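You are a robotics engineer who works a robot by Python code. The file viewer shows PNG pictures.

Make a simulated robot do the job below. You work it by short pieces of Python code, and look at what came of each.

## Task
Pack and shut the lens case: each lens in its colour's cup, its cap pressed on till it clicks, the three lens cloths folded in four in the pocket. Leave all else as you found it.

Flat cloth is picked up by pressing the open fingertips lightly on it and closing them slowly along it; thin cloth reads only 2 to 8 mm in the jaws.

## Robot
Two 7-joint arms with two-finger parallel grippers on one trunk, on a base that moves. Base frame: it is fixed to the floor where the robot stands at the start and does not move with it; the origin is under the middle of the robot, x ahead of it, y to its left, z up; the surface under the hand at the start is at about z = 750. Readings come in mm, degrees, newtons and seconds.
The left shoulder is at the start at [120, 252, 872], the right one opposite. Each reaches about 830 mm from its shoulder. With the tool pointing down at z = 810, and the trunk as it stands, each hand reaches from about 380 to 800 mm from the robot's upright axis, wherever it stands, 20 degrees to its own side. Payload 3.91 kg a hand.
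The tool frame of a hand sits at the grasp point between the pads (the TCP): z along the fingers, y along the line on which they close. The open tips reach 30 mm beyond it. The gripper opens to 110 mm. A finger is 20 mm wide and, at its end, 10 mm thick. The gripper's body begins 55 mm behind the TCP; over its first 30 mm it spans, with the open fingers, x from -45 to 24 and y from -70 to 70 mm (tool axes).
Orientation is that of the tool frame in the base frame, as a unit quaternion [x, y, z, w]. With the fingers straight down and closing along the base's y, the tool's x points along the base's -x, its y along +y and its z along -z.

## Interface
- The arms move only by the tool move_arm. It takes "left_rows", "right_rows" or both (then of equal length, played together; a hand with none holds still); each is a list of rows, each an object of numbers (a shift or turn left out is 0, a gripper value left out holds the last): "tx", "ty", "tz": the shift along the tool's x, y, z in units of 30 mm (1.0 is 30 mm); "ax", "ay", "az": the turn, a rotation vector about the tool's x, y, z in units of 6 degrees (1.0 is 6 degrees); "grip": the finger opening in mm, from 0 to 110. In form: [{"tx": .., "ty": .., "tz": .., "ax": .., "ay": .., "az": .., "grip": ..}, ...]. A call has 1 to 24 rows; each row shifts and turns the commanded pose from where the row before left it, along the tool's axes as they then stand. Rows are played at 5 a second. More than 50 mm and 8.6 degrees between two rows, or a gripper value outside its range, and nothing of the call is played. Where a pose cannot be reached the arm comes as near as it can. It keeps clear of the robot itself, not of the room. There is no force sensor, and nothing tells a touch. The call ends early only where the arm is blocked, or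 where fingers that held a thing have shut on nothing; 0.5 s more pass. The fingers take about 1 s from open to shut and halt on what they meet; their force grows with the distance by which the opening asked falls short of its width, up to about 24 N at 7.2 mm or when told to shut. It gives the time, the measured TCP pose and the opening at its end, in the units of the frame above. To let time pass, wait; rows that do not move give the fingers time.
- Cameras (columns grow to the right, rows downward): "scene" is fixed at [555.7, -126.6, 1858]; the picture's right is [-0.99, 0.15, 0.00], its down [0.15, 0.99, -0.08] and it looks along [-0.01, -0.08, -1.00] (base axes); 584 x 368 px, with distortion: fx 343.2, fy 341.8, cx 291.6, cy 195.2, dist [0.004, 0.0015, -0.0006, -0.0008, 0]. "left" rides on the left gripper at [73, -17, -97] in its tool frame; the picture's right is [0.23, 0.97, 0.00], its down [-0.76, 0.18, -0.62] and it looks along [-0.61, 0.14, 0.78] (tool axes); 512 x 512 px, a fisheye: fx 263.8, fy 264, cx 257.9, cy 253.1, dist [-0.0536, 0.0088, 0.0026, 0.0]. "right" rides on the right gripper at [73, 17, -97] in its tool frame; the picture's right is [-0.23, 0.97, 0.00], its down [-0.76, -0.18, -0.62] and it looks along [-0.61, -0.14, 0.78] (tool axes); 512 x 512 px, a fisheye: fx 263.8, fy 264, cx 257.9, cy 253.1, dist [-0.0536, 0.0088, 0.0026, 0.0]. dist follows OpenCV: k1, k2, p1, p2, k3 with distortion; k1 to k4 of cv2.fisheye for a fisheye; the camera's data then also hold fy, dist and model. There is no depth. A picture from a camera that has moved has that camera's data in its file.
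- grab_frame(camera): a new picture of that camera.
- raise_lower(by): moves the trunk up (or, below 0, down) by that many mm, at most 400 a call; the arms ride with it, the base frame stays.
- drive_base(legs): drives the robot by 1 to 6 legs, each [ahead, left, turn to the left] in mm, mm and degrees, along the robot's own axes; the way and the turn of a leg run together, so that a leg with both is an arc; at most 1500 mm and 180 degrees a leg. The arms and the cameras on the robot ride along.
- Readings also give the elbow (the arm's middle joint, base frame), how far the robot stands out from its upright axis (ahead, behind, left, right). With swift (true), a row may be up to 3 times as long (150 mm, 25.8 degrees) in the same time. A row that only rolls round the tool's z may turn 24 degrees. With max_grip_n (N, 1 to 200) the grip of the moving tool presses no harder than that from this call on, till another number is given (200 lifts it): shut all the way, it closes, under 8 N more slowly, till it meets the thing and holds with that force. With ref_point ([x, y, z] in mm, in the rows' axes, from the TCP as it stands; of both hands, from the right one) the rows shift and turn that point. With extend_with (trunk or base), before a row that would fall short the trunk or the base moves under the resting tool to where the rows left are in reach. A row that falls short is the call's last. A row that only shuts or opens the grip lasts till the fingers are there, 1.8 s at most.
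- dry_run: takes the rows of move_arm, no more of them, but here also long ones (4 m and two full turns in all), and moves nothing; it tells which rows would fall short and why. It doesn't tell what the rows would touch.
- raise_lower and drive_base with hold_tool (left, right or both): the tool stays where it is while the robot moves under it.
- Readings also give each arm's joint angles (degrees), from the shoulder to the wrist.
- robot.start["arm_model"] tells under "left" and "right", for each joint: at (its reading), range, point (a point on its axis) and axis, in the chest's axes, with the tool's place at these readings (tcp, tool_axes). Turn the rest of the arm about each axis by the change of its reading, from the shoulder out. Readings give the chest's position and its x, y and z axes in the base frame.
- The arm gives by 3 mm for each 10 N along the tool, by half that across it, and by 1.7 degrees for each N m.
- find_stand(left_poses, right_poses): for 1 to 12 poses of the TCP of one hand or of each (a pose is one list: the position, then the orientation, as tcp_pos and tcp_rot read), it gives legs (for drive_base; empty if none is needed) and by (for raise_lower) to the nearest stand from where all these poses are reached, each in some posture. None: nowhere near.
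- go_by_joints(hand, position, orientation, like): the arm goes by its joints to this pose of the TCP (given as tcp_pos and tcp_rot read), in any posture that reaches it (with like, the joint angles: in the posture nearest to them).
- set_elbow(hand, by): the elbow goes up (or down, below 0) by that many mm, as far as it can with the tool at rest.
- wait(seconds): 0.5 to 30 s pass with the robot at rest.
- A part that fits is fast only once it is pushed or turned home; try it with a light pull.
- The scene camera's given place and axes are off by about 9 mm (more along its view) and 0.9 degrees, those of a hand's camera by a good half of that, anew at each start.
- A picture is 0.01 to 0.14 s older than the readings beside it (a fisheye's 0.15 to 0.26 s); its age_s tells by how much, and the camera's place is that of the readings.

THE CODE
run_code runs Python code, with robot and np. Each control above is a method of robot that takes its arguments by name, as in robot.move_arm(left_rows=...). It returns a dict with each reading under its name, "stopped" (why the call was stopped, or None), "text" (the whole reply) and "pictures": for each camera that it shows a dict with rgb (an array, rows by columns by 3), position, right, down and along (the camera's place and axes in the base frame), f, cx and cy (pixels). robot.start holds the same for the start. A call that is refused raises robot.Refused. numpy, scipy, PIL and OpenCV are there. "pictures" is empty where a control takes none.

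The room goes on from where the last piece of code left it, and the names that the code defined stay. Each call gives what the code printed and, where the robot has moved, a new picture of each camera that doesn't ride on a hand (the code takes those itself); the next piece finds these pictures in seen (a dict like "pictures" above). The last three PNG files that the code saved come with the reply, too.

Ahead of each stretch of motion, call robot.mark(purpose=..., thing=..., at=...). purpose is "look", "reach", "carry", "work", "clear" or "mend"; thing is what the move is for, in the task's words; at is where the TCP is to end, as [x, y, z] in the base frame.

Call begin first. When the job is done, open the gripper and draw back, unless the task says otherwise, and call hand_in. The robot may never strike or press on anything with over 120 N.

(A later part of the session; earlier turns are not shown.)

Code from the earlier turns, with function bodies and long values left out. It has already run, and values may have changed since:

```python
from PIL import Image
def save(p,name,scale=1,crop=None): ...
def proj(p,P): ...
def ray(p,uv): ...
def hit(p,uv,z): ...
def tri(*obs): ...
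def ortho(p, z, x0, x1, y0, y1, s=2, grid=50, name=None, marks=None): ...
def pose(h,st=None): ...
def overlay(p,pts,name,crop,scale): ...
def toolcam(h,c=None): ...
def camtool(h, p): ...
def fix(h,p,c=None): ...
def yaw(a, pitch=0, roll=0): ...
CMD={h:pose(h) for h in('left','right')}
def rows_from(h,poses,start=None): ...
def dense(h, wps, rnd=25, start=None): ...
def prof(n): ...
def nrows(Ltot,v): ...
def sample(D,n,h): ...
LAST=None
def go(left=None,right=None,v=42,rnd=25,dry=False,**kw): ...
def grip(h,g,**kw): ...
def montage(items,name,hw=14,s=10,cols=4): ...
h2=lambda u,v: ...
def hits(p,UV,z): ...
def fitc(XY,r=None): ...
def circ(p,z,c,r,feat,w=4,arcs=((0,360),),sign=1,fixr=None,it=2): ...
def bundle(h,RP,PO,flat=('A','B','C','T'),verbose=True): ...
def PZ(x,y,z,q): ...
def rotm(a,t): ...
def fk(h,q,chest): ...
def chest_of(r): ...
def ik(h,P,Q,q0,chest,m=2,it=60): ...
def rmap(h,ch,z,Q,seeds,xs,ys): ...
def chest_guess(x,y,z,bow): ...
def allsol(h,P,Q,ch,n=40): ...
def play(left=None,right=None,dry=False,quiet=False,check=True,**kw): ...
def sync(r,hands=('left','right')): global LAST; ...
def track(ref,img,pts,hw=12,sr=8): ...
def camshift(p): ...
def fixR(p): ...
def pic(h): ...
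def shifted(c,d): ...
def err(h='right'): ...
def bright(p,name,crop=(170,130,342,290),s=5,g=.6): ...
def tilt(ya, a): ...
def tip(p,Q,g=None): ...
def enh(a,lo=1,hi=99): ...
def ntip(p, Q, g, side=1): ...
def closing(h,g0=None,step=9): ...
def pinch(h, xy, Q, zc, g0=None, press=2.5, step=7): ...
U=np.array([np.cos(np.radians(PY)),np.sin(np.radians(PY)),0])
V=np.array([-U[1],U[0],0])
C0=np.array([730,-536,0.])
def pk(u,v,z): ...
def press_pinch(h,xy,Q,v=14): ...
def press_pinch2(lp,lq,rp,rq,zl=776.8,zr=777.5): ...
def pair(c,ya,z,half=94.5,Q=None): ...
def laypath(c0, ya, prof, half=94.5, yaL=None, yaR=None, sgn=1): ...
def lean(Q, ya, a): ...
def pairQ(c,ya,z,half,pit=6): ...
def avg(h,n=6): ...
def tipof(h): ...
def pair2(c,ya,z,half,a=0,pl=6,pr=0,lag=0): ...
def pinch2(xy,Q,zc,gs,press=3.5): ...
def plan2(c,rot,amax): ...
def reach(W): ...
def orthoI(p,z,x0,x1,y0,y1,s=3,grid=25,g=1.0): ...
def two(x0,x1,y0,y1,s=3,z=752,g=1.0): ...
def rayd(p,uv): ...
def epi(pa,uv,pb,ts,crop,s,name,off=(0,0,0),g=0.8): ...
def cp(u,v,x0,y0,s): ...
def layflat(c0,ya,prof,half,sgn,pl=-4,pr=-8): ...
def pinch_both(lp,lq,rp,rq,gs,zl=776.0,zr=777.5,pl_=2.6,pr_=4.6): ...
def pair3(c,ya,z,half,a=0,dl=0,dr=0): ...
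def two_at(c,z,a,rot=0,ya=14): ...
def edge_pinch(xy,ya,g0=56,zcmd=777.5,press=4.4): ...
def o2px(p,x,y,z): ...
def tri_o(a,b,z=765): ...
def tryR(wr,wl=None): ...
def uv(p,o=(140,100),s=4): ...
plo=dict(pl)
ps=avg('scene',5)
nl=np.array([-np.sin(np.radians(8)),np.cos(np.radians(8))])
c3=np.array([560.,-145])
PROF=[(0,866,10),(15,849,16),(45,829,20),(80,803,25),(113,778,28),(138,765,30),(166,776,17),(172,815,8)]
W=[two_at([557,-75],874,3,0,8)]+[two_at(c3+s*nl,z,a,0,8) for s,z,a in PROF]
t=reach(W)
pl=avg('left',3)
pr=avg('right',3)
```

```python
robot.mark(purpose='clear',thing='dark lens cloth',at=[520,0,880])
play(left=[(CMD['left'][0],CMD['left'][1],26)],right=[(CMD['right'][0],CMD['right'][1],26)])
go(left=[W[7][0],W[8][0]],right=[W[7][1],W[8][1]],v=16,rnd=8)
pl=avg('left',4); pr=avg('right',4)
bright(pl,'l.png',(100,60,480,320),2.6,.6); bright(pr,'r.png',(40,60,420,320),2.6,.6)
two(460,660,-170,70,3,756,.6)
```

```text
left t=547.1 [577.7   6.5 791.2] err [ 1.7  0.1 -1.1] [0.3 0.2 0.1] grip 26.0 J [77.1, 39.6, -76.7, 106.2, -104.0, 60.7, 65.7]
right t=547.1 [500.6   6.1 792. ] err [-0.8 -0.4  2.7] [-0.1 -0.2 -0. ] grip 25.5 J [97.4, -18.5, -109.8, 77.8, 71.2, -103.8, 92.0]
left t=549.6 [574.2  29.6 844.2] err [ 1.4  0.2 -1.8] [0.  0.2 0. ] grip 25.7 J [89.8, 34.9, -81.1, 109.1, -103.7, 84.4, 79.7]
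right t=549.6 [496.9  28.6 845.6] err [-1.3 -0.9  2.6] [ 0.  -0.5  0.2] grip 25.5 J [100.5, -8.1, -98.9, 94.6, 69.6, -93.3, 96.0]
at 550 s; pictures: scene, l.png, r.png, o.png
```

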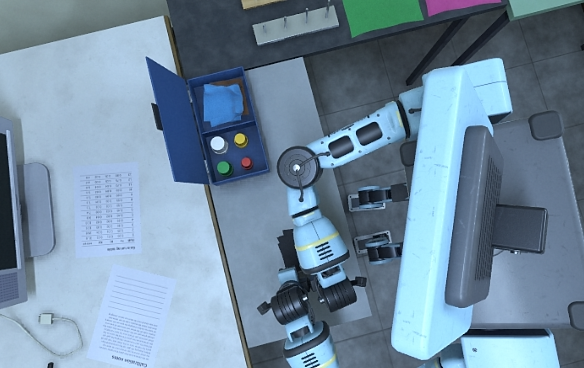

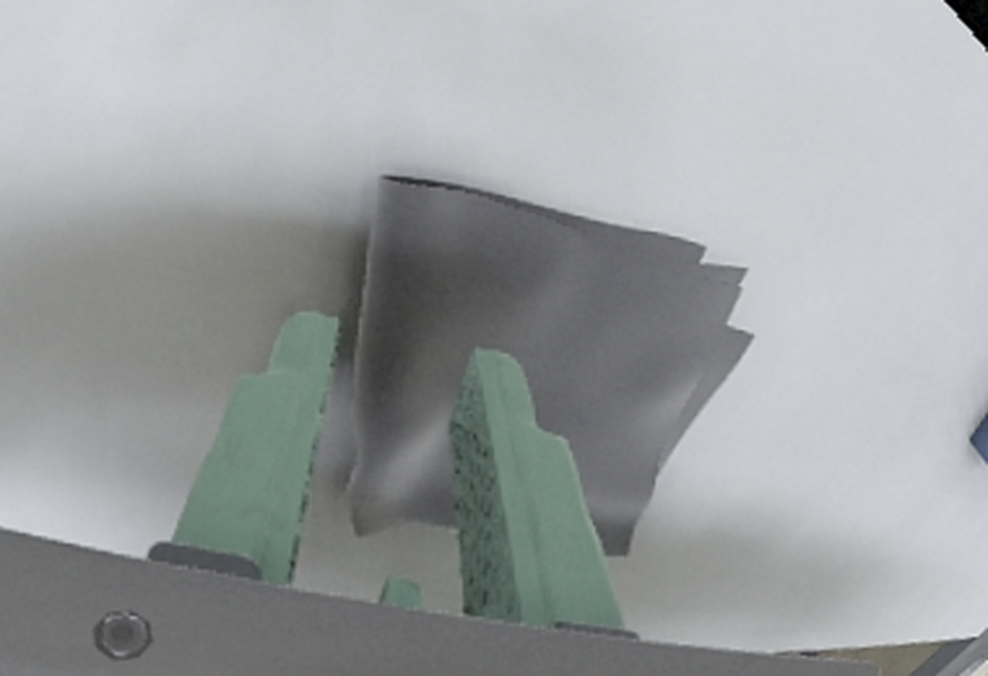

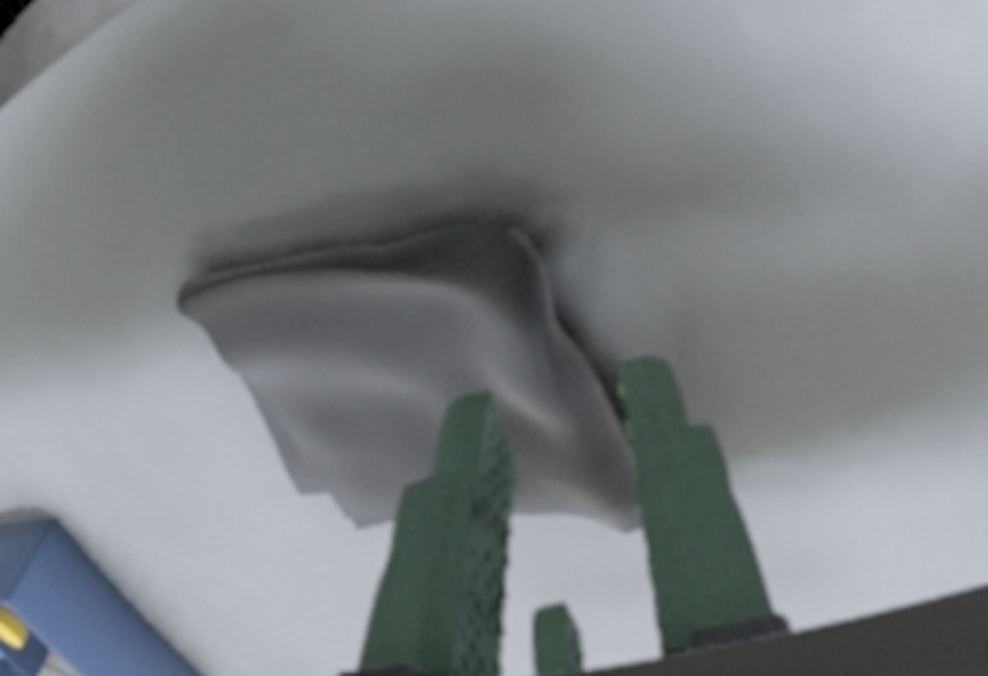

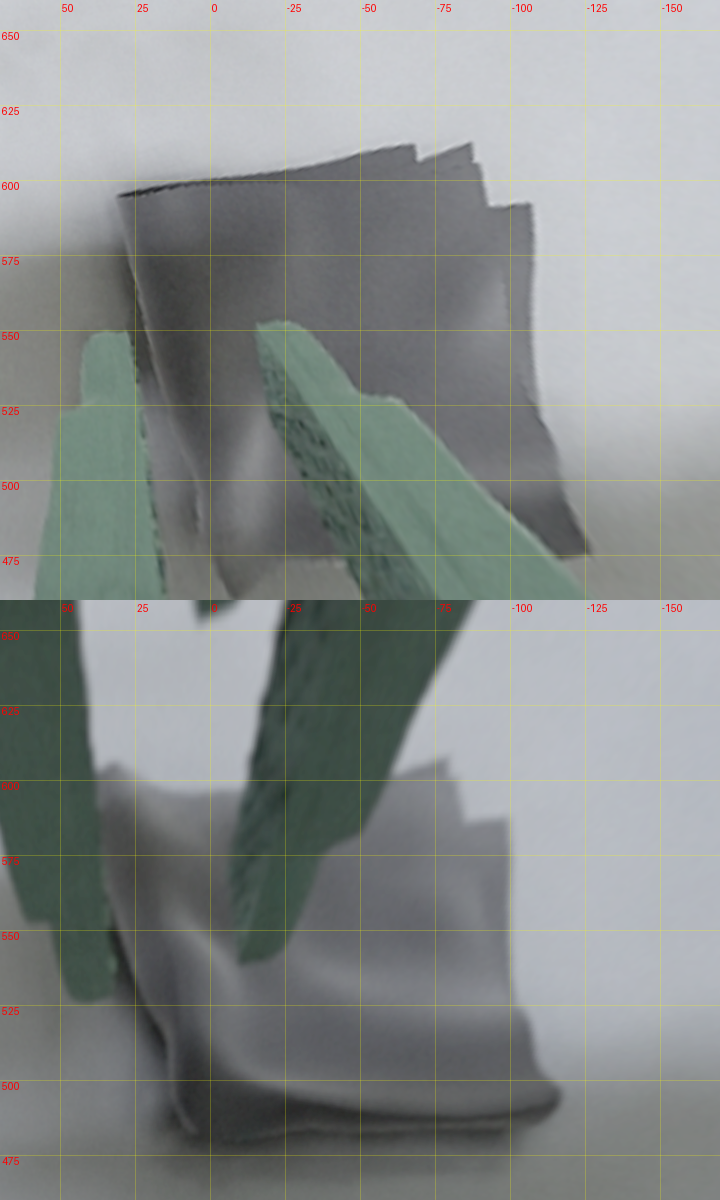

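```python
robot.mark(purpose='reach',thing='folded dark lens cloth',at=[539,1,840])
Qe=yaw(10,0,-0.8)
L=[([590,90,885],yaw(180),40),([560,230,940],yaw(140),60)]
R=[([505,22,853],yaw(9,3),40),([539,1,840],Qe,56)]
print(reach(list(zip(L,R))))
go(left=L,right=R,v=35,rnd=15)
pr=avg('right',5); ps=avg('scene',5)
Image.fromarray(orthoI(pr,758,460,640,-140,70,4.5,10,.6)).save('o.png')
Image.fromarray(orthoI(ps,770,620,850,-640,-420,4,10,.7)).save('s.png')
```

```text
every row is in reach
left t=552.2 [560.  229.2 939.8] err [ 0.  -0.8 -0.2] [ 0.2 -0.3  0.1] grip 59.8 J [101.8, 66.1, -79.1, 123.5, -95.6, 91.9, 16.8]
right t=552.2 [ 5.382e+02 -1.000e-01  8.422e+02] err [-0.8 -1.1  2.2] [-0.1 -0.1 -0.2] grip 55.4 J [99.6, 1.1, -95.0, 93.4, 74.1, -86.7, 83.8]
at 552 s; pictures: scene, o.png, s.png
```

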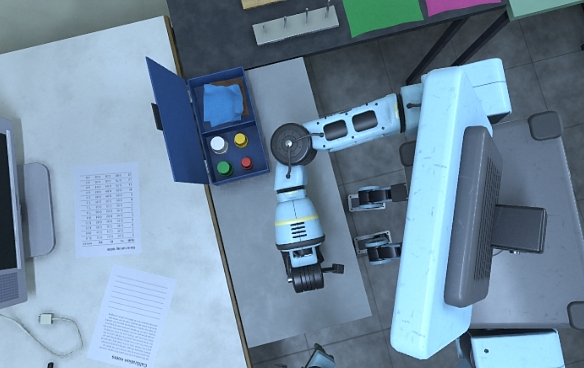

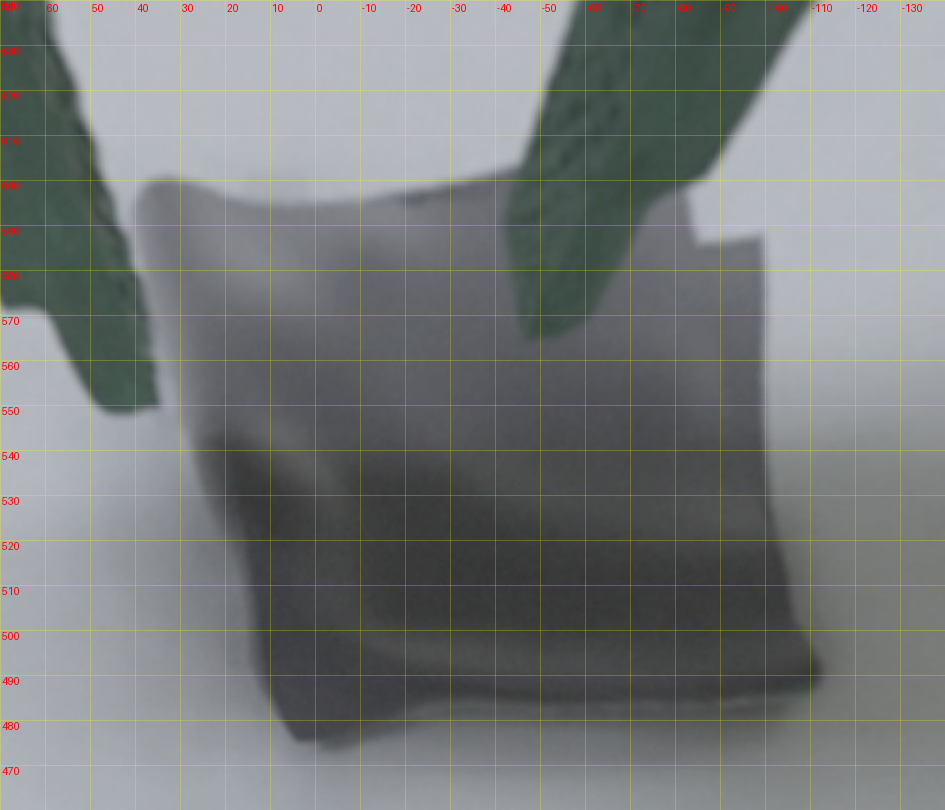

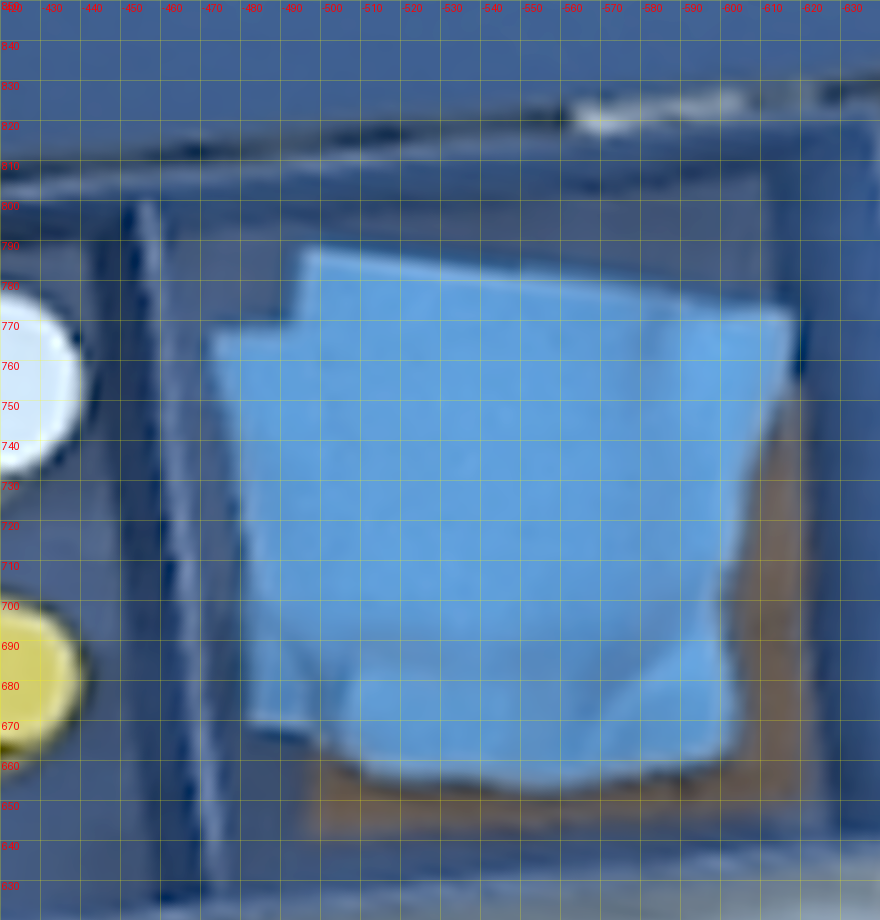

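```python
xy=np.array([539,3.5]); n=np.array([-np.sin(np.radians(10)),np.cos(np.radians(10))]); g0=56
go(right=[([*xy,812],Qe),([*xy,777.5],Qe)],v=14,rnd=6)
zc=LAST['right_tcp_pos'][2]; assert zc>780.5
robot.mark(purpose='work',thing='folded dark lens cloth: pinch its crease',at=[543,-22,778])
gs=[48,40,32,24,16,0]
play(right=[(np.r_[xy-n*(g0-max(g,4))/2,zc-4.4],Qe,float(g)) for g in gs])
pr=avg('right',4)
bright(pr,'r.png',(100,80,400,320),3.3,.6)
```

```text
right t=553.9 [537.6   2.9 781.7] err [-1.4 -0.6  4.2] [-0.1 -0.2 -0.2] grip 55.7 J [93.9, -0.2, -98.7, 87.7, 68.6, -81.9, 81.4]
right t=555.6 [541.9 -21.3 782.2] err [-1.6  0.8  4.9] [-0.1 -0.1  0.1] grip 10.3 J [94.9, 3.9, -99.4, 91.5, 69.0, -81.2, 81.0]
at 556 s; pictures: scene, r.png
```

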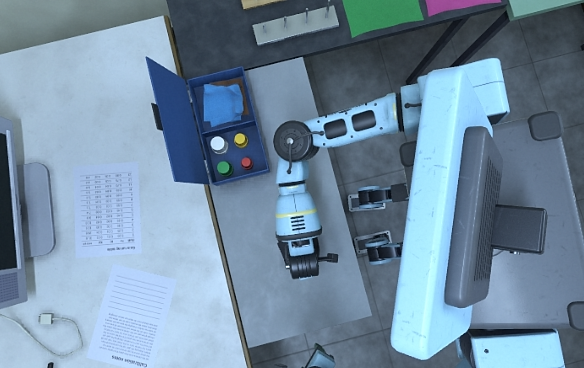

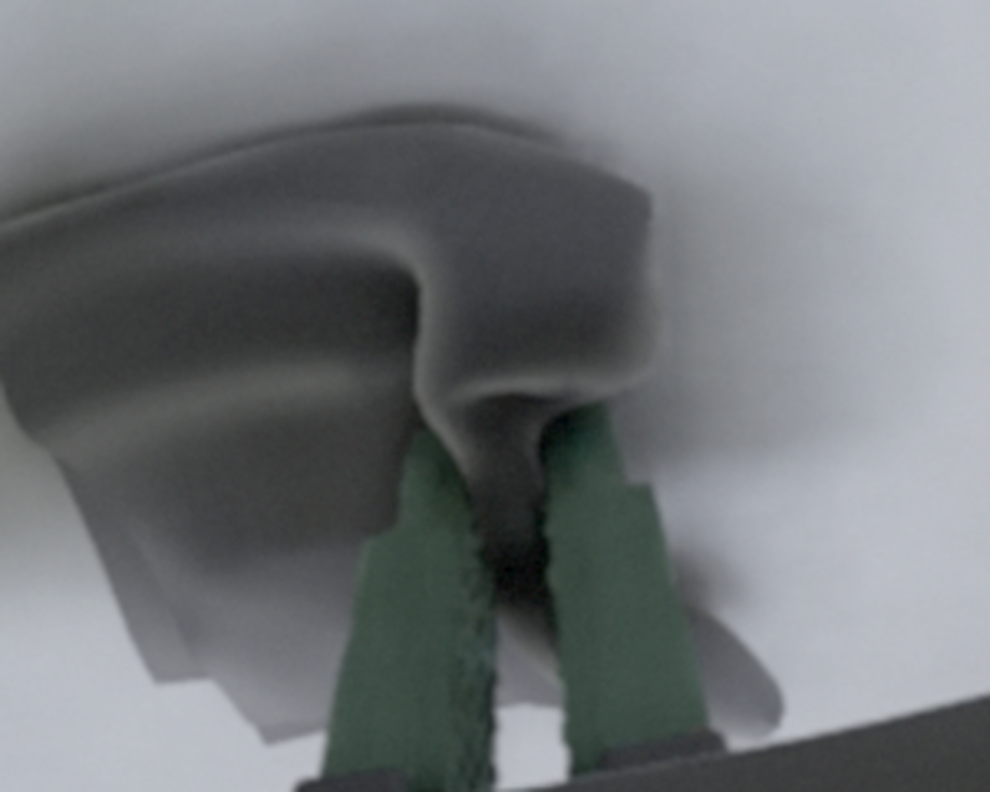

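```python
p=CMD['right'][0].copy()
play(right=[(np.r_[p[:2],779.3],Qe,None),(np.r_[p[:2],780.5],Qe,None),(np.r_[p[:2],780.5],Qe,None),(np.r_[p[:2],780.5],Qe,None)])
pr=avg('right',4)
bright(pr,'r.png',(100,80,400,320),3.3,.6)
```

```text
right t=556.5 [542.3 -22.9 782.8] err [-1.2 -0.8  2.3] [ 0.1  0.1 -0. ] grip 10.1 J [94.9, 4.2, -99.2, 91.7, 69.1, -81.2, 81.0]
at 557 s; pictures: scene, r.png
```

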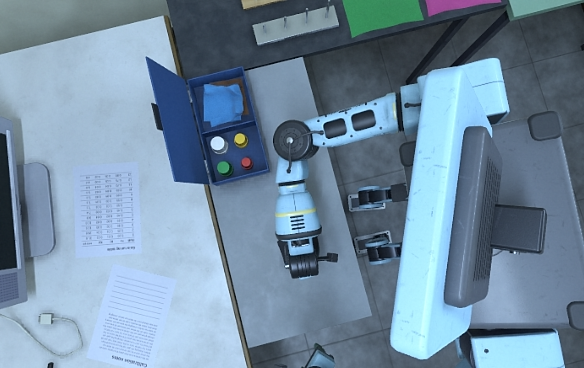

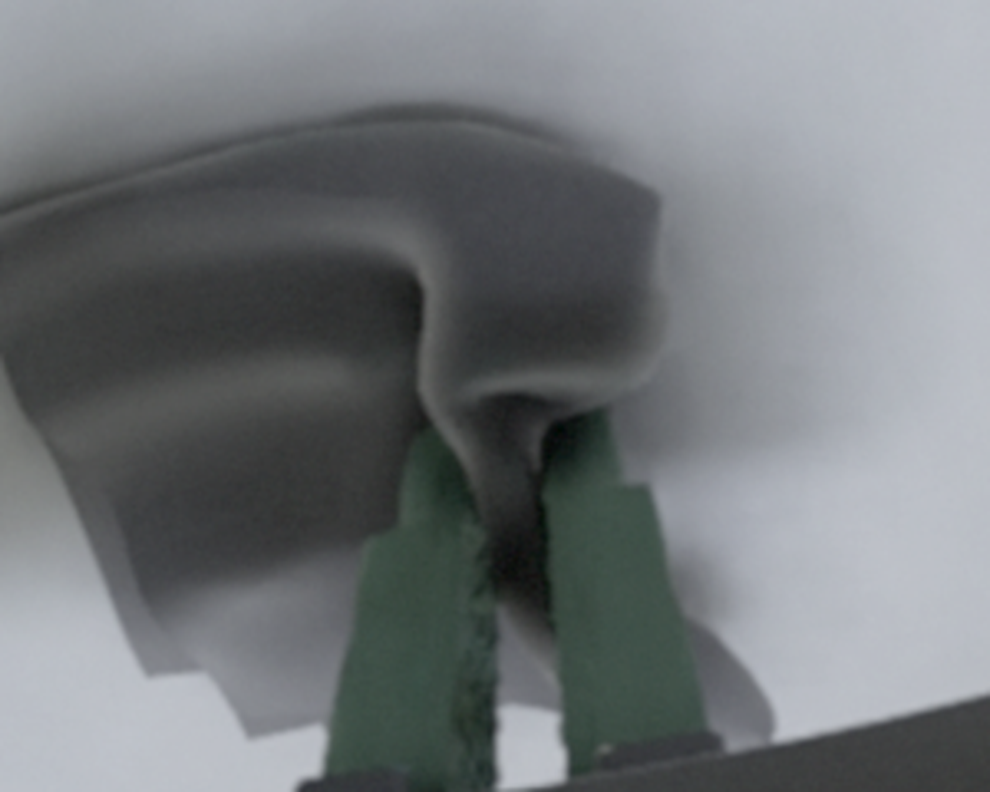

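```python
robot.mark(purpose='mend',thing='folded dark lens cloth: renew the pinch',at=[545,-34,778])
p=CMD['right'][0][:2].copy()
q=p-6*n
play(right=[(np.r_[p,782.5],Qe,None),(np.r_[q,782.5],Qe,22.),(np.r_[q,780],Qe,None),(np.r_[q,777.8],Qe,None),(np.r_[q,777.8],Qe,None)])
pr=avg('right',3); bright(pr,'r.png',(100,80,400,320),3.3,.6)
```

```text
right t=557.6 [543.7 -28.9 782.1] err [-0.9 -0.9  4.3] [ 0.1 -0.  -0. ] grip 22.0 J [94.8, 5.2, -99.2, 92.4, 68.8, -81.1, 80.7]
at 558 s; pictures: scene, r.png
```

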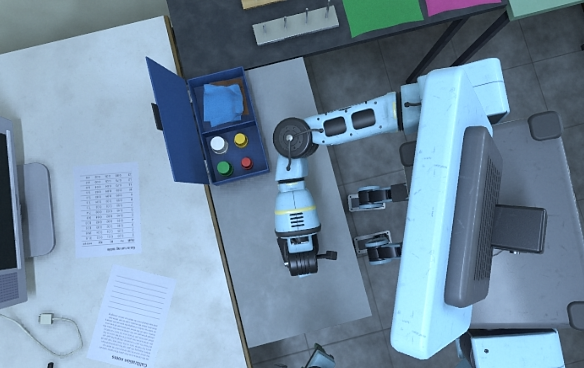

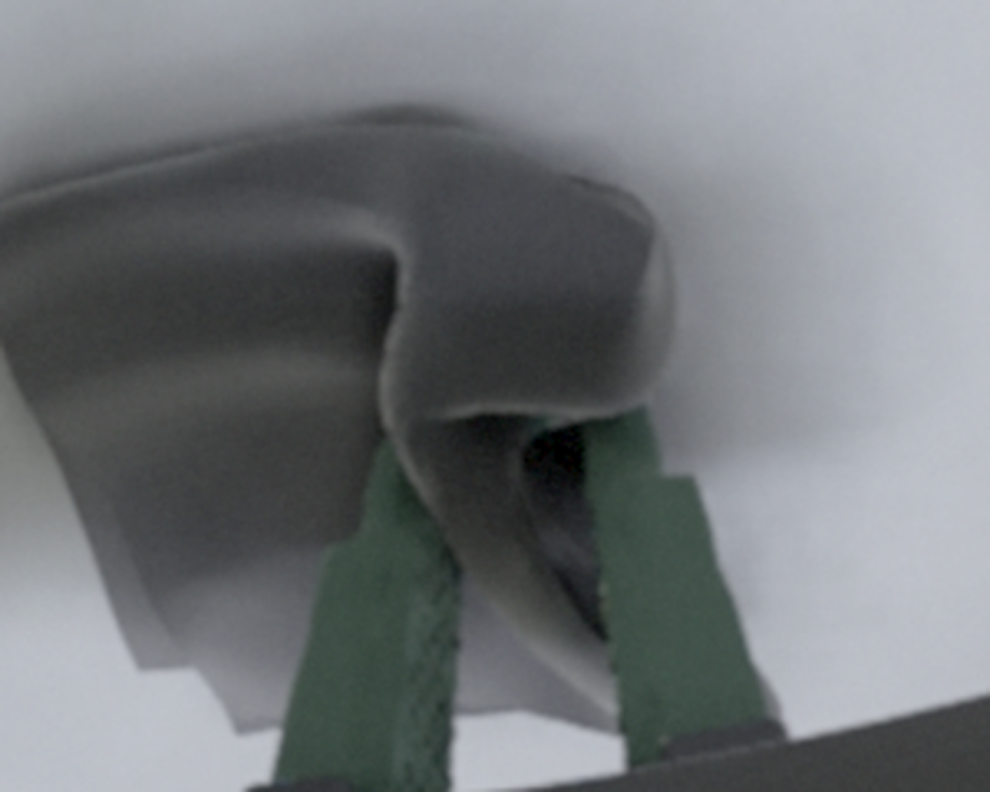

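```python
play(right=[(np.r_[q-4*n,778],Qe,14.),(np.r_[q-8*n,778.5],Qe,0.),(np.r_[q-8*n,780],Qe,None),(np.r_[q-8*n,780.5],Qe,None),(np.r_[q-8*n,780.5],Qe,None),(np.r_[q-8*n,780.5],Qe,None)])
pr=avg('right',3); bright(pr,'r.png',(100,80,400,320),3.3,.6)
```

```text
right t=558.9 [544.1 -36.5 782.6] err [-1.8 -0.6  2.1] [-0.1 -0.1  0.1] grip 3.1 J [95.0, 6.4, -99.2, 93.6, 68.8, -81.4, 80.6]
at 559 s; pictures: scene, r.png
```

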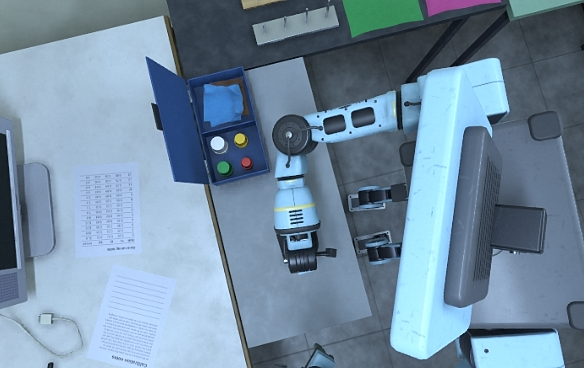

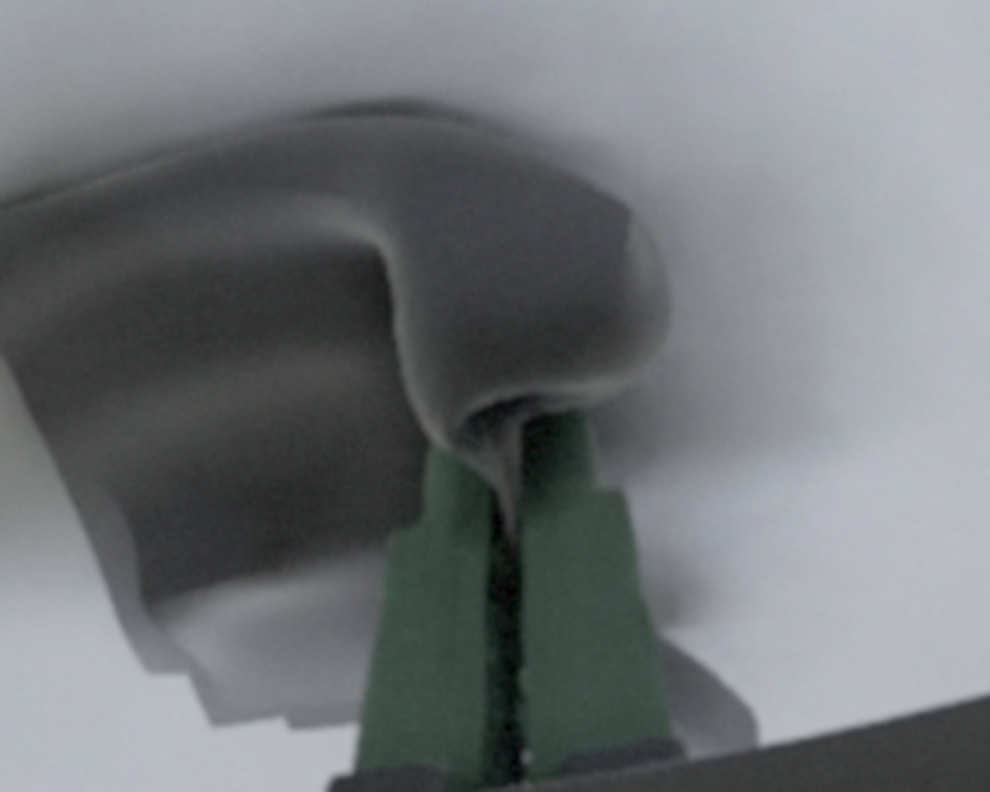

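```python
robot.mark(purpose='carry',thing='folded dark lens cloth',at=[600,-200,930])
go(right=[tip([547,-42,785],Qe),tip([553,-70,850],yaw(9)),tip([600,-200,900],yaw(8))],v=20,rnd=15)
pr=avg('right',4); ps=avg('scene',5); pl=avg('left',4)
bright(pr,'r.png',(100,80,400,340),3.3,.6); bright(pl,'l.png',(0,0,512,300),2,.6); bright(ps,'s.png',(230,150,340,260),7,.6)
```

```text
right t=562.3 [ 599.3 -200.5  931.9] err [-0.7 -0.5  1.9] [-0.3 -0.1  0.1] grip 2.9 J [108.5, 34.4, -87.9, 110.7, 84.2, -90.6, 68.0]
at 563 s; pictures: scene, r.png, l.png, s.png
```

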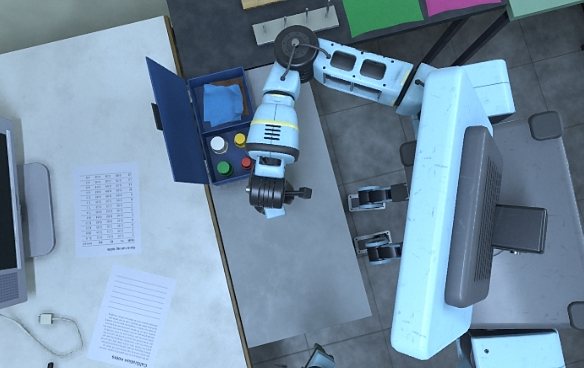

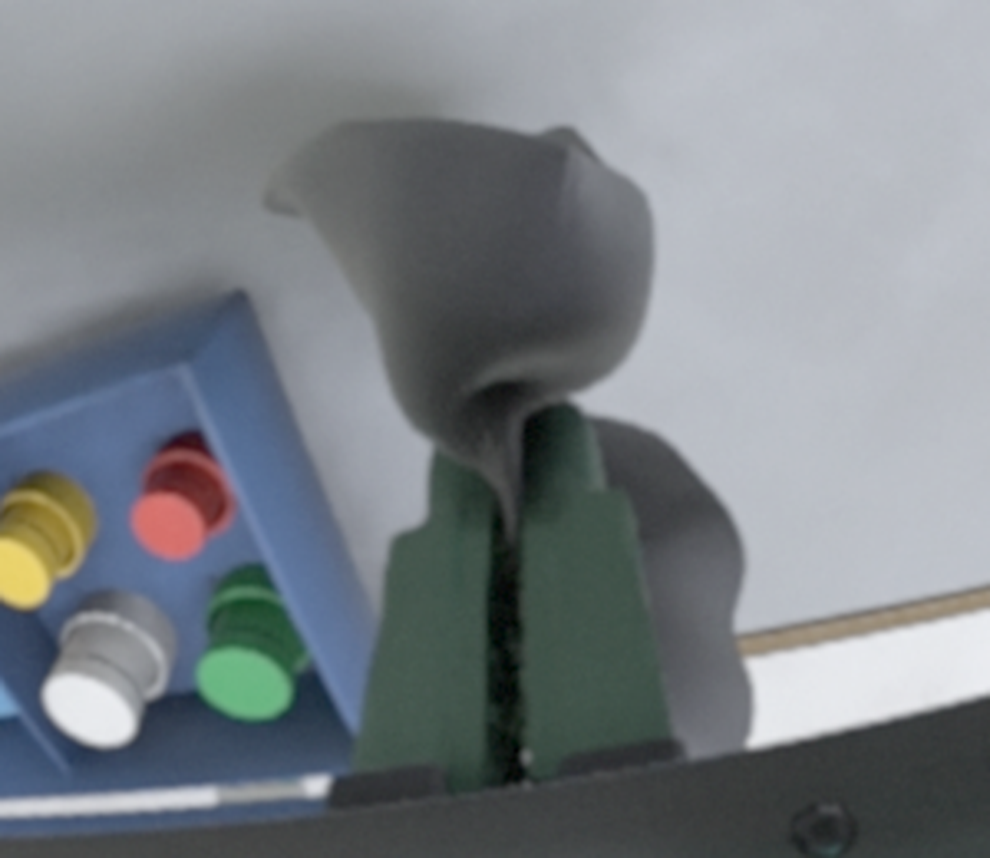

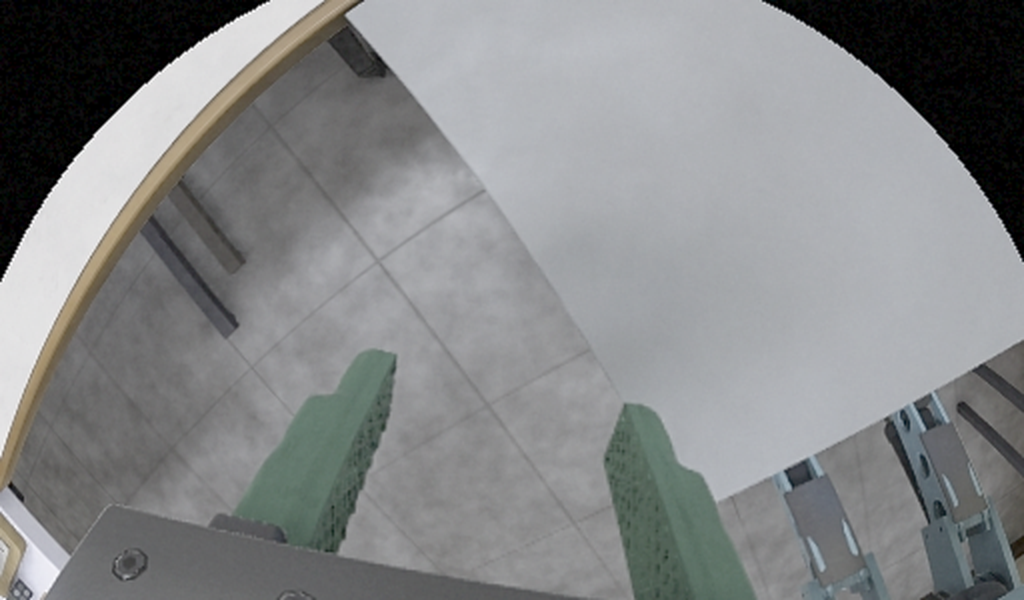

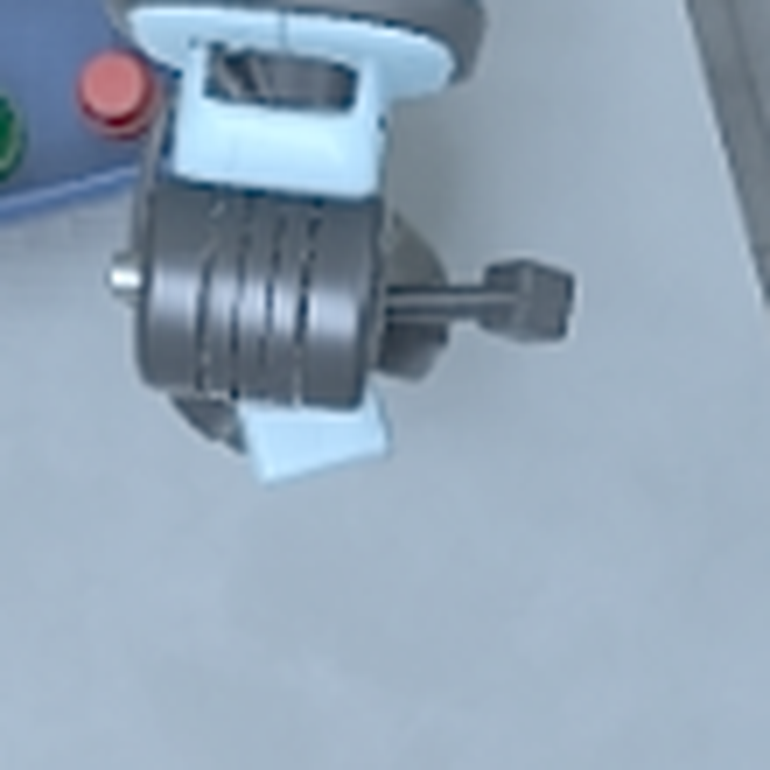

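```python
u0=-8; Q7=yaw(7)
P1=[tip([660,-370,935],Q7),tip(pk(u0,-60,925),Q7),tip(pk(u0,-128,895),lean(Q7,7,4)),tip(pk(u0,-122,866),lean(Q7,7,8))]
P2=[tip(pk(u0,-80,853),lean(Q7,7,12)),tip(pk(u0,-52,834),lean(Q7,7,14))]
P3=[tip(pk(u0,-22,803),lean(Q7,7,15)),tip(pk(u0,8,773),lean(Q7,7,15))]
print(tryR(P1+P2+P3))
robot.mark(purpose='carry',thing='folded dark lens cloth: into the pocket',at=list(P3[-1][0].round()))
go(right=P1,v=32,rnd=18)
go(right=P2,v=14,rnd=10)
pr=avg('right',4); ps=avg('scene',5)
bright(pr,'r.png',(100,80,400,340),3.3,.6); bright(ps,'s.png',(180,50,290,160),7,.6)
```

```text
every row is in reach
right t=567.2 [ 734.6 -654.6  898.5] err [-1.8 -0.7  2.8] [-0.3  0.1  0.1] grip 2.9 J [106.2, 52.8, -86.7, 48.5, 80.2, -82.2, -10.4]
right t=569.4 [ 725.5 -582.1  865.5] err [-2.  -0.7  2.4] [ 0.1 -0.2  0.1] grip 2.9 J [104.4, 54.5, -91.5, 68.2, 74.0, -80.2, 9.6]
at 570 s; pictures: scene, r.png, s.png
```

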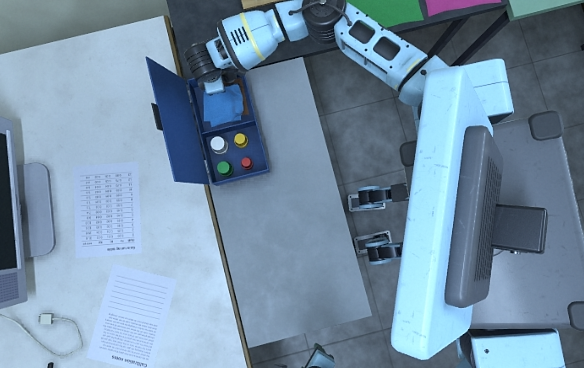

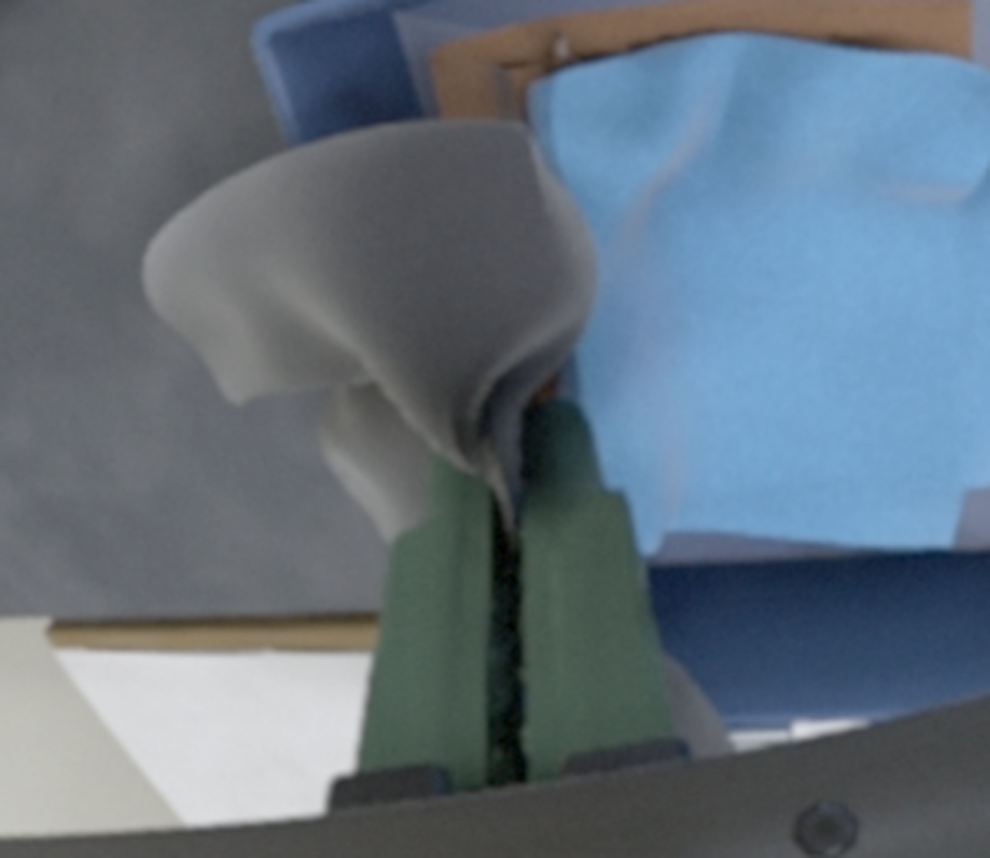

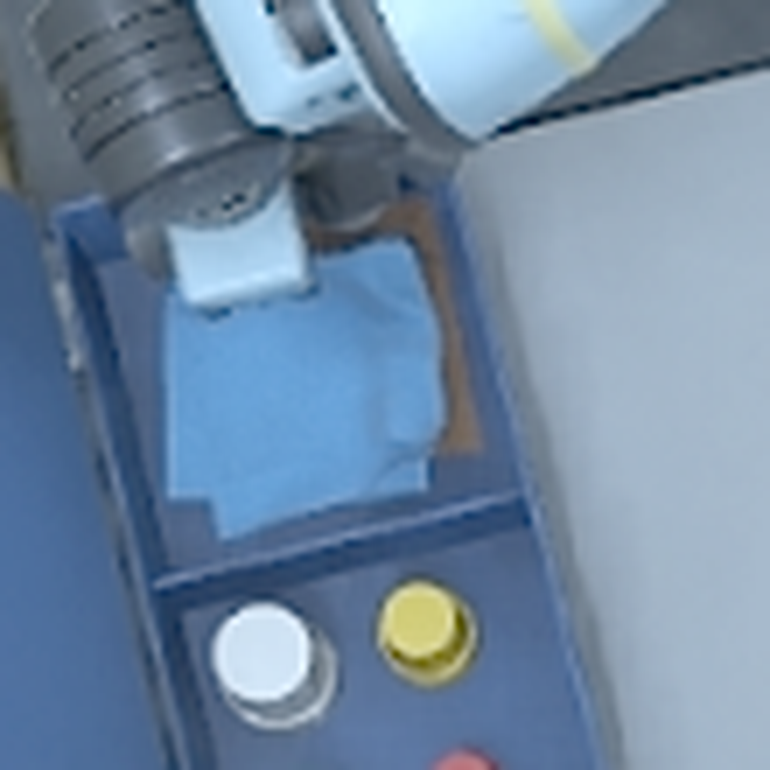

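```python
P3=[tip(pk(u0+2,-22,806),lean(Q7,7,15)),tip(pk(u0+2,10,775),lean(Q7,7,15))]
go(right=P3,v=12,rnd=10)
pr=avg('right',4); ps=avg('scene',5)
bright(pr,'r.png',(80,50,420,340),2.9,.6); bright(ps,'s.png',(180,50,290,160),7,.6)
```

```text
right t=571.9 [ 719.8 -520.   806.7] err [-2.1 -0.9  2.7] [-0.2  0.3  0. ] grip 2.9 J [100.2, 49.6, -94.9, 72.4, 70.6, -76.8, 21.0]
at 572 s; pictures: scene, r.png, s.png
```

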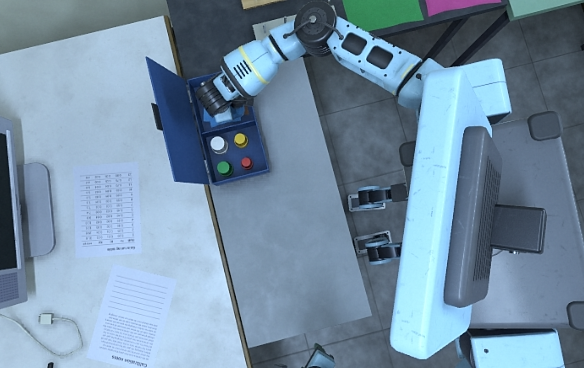

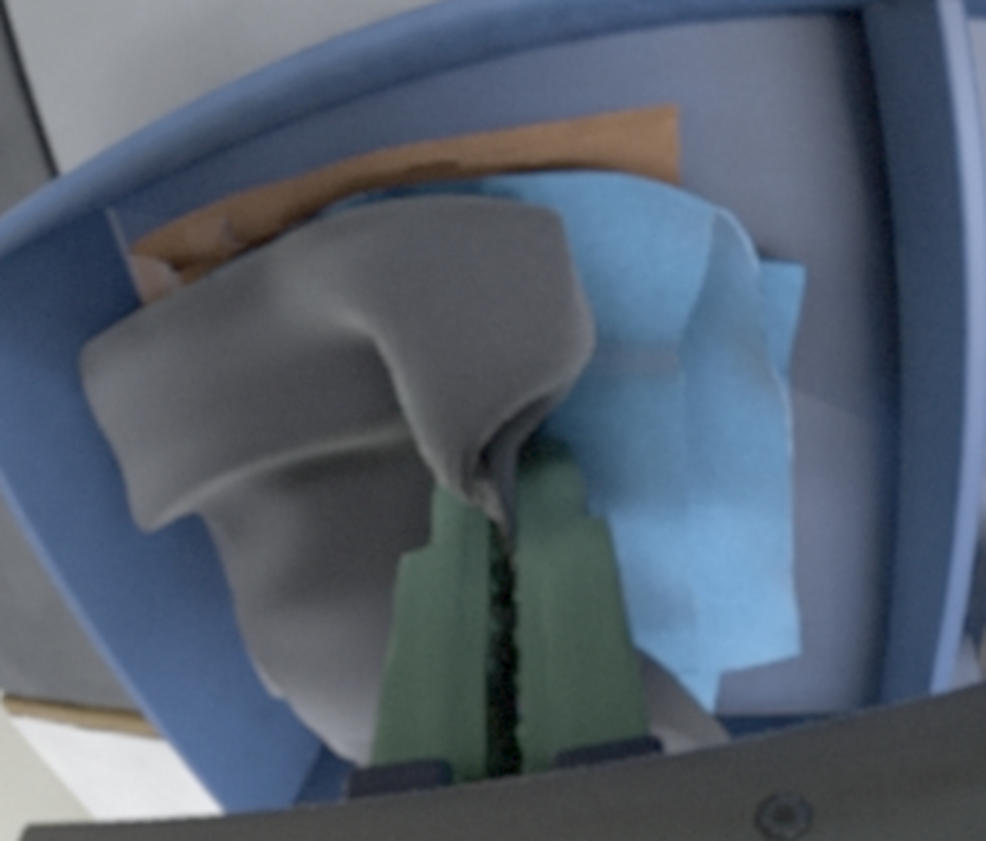

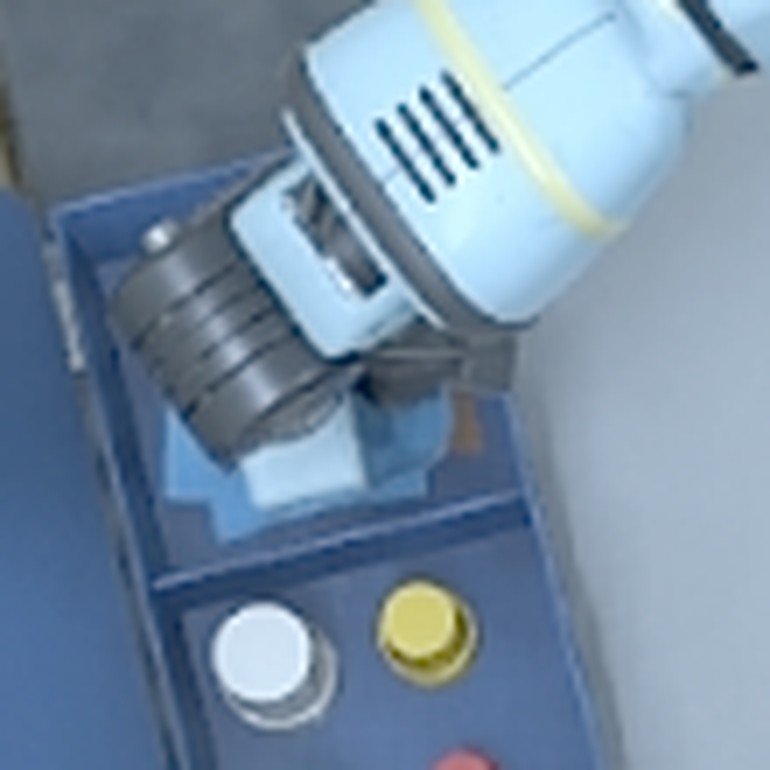

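```python
for P in [(85,360),(150,528),(280,695),(430,197),(560,212)]:
    X=hit(pr,np.array(P)/2.9+(80,50),788); d=X-C0; print(P,X.round(),round(d@U),round(d@V))
robot.mark(purpose='clear',thing='folded dark lens cloth',at=list(pk(u0,30,890).round()))
Ql=lean(Q7,7,15)
a=[tip(pk(u0+2,16,776),Ql,16.),tip(pk(u0+2,22,778),Ql,28.),tip(pk(u0+2,26,780),Ql,36.),tip(pk(u0+2,26,780),Ql,None)]
play(right=a)
pr=avg('right',4); bright(pr,'r.png',(80,50,420,340),2.9,.6)
```

```text
(85, 360) [ 681. -615.  788.] -58 -72
(150, 528) [ 726. -615.  788.] -14 -78
(280, 695) [ 779. -597.  788.] 41 -66
(430, 197) [ 661. -532.  788.] -68 13
(560, 212) [ 665. -513.  788.] -62 31
right t=572.8 [ 718.5 -504.4  810.9] err [-1.4 -1.2  1.9] [-0.2  0.3  0. ] grip 35.9 J [100.4, 49.1, -94.5, 74.6, 70.1, -78.2, 23.4]
at 573 s; pictures: scene, r.png
```

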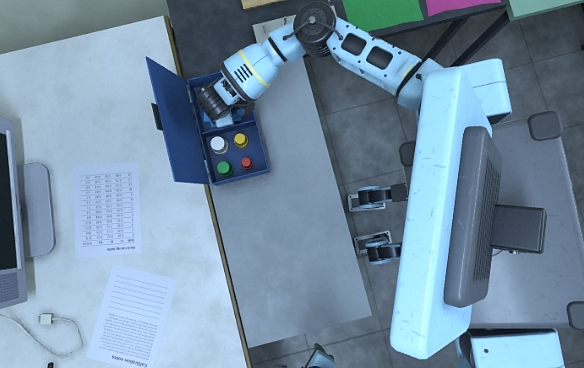

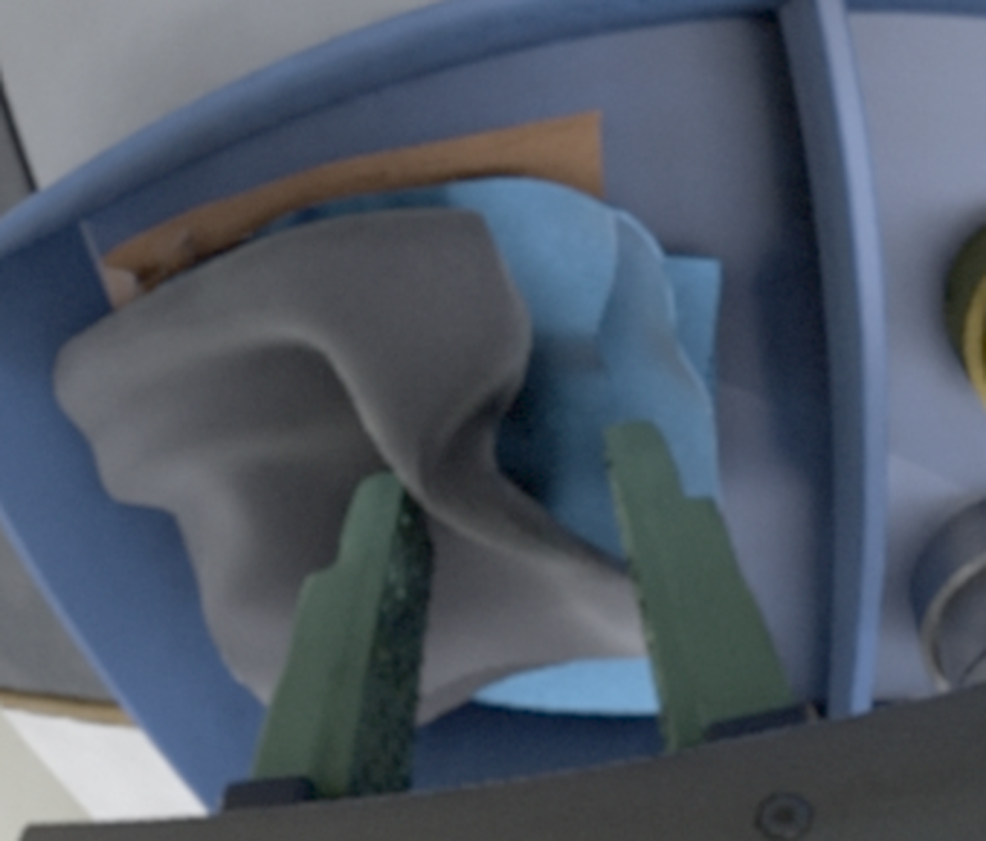

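```python
go(right=[tip(pk(u0+2,26,812),lean(Q7,7,10)),tip(pk(u0,34,845),Q7)],v=16,rnd=8)
pr1=pr; pr=avg('right',5); ps=avg('scene',6)
bright(pr,'r.png',(80,80,380,340),3.3,.6); bright(ps,'s.png',(180,50,290,160),7,.6)
```

```text
right t=574.7 [ 716.7 -503.8  877.7] err [-1.2 -0.6  2.7] [-0.2 -0.  -0.2] grip 35.9 J [103.2, 54.4, -86.2, 74.7, 84.6, -82.6, 13.6]
at 575 s; pictures: scene, r.png, s.png
```

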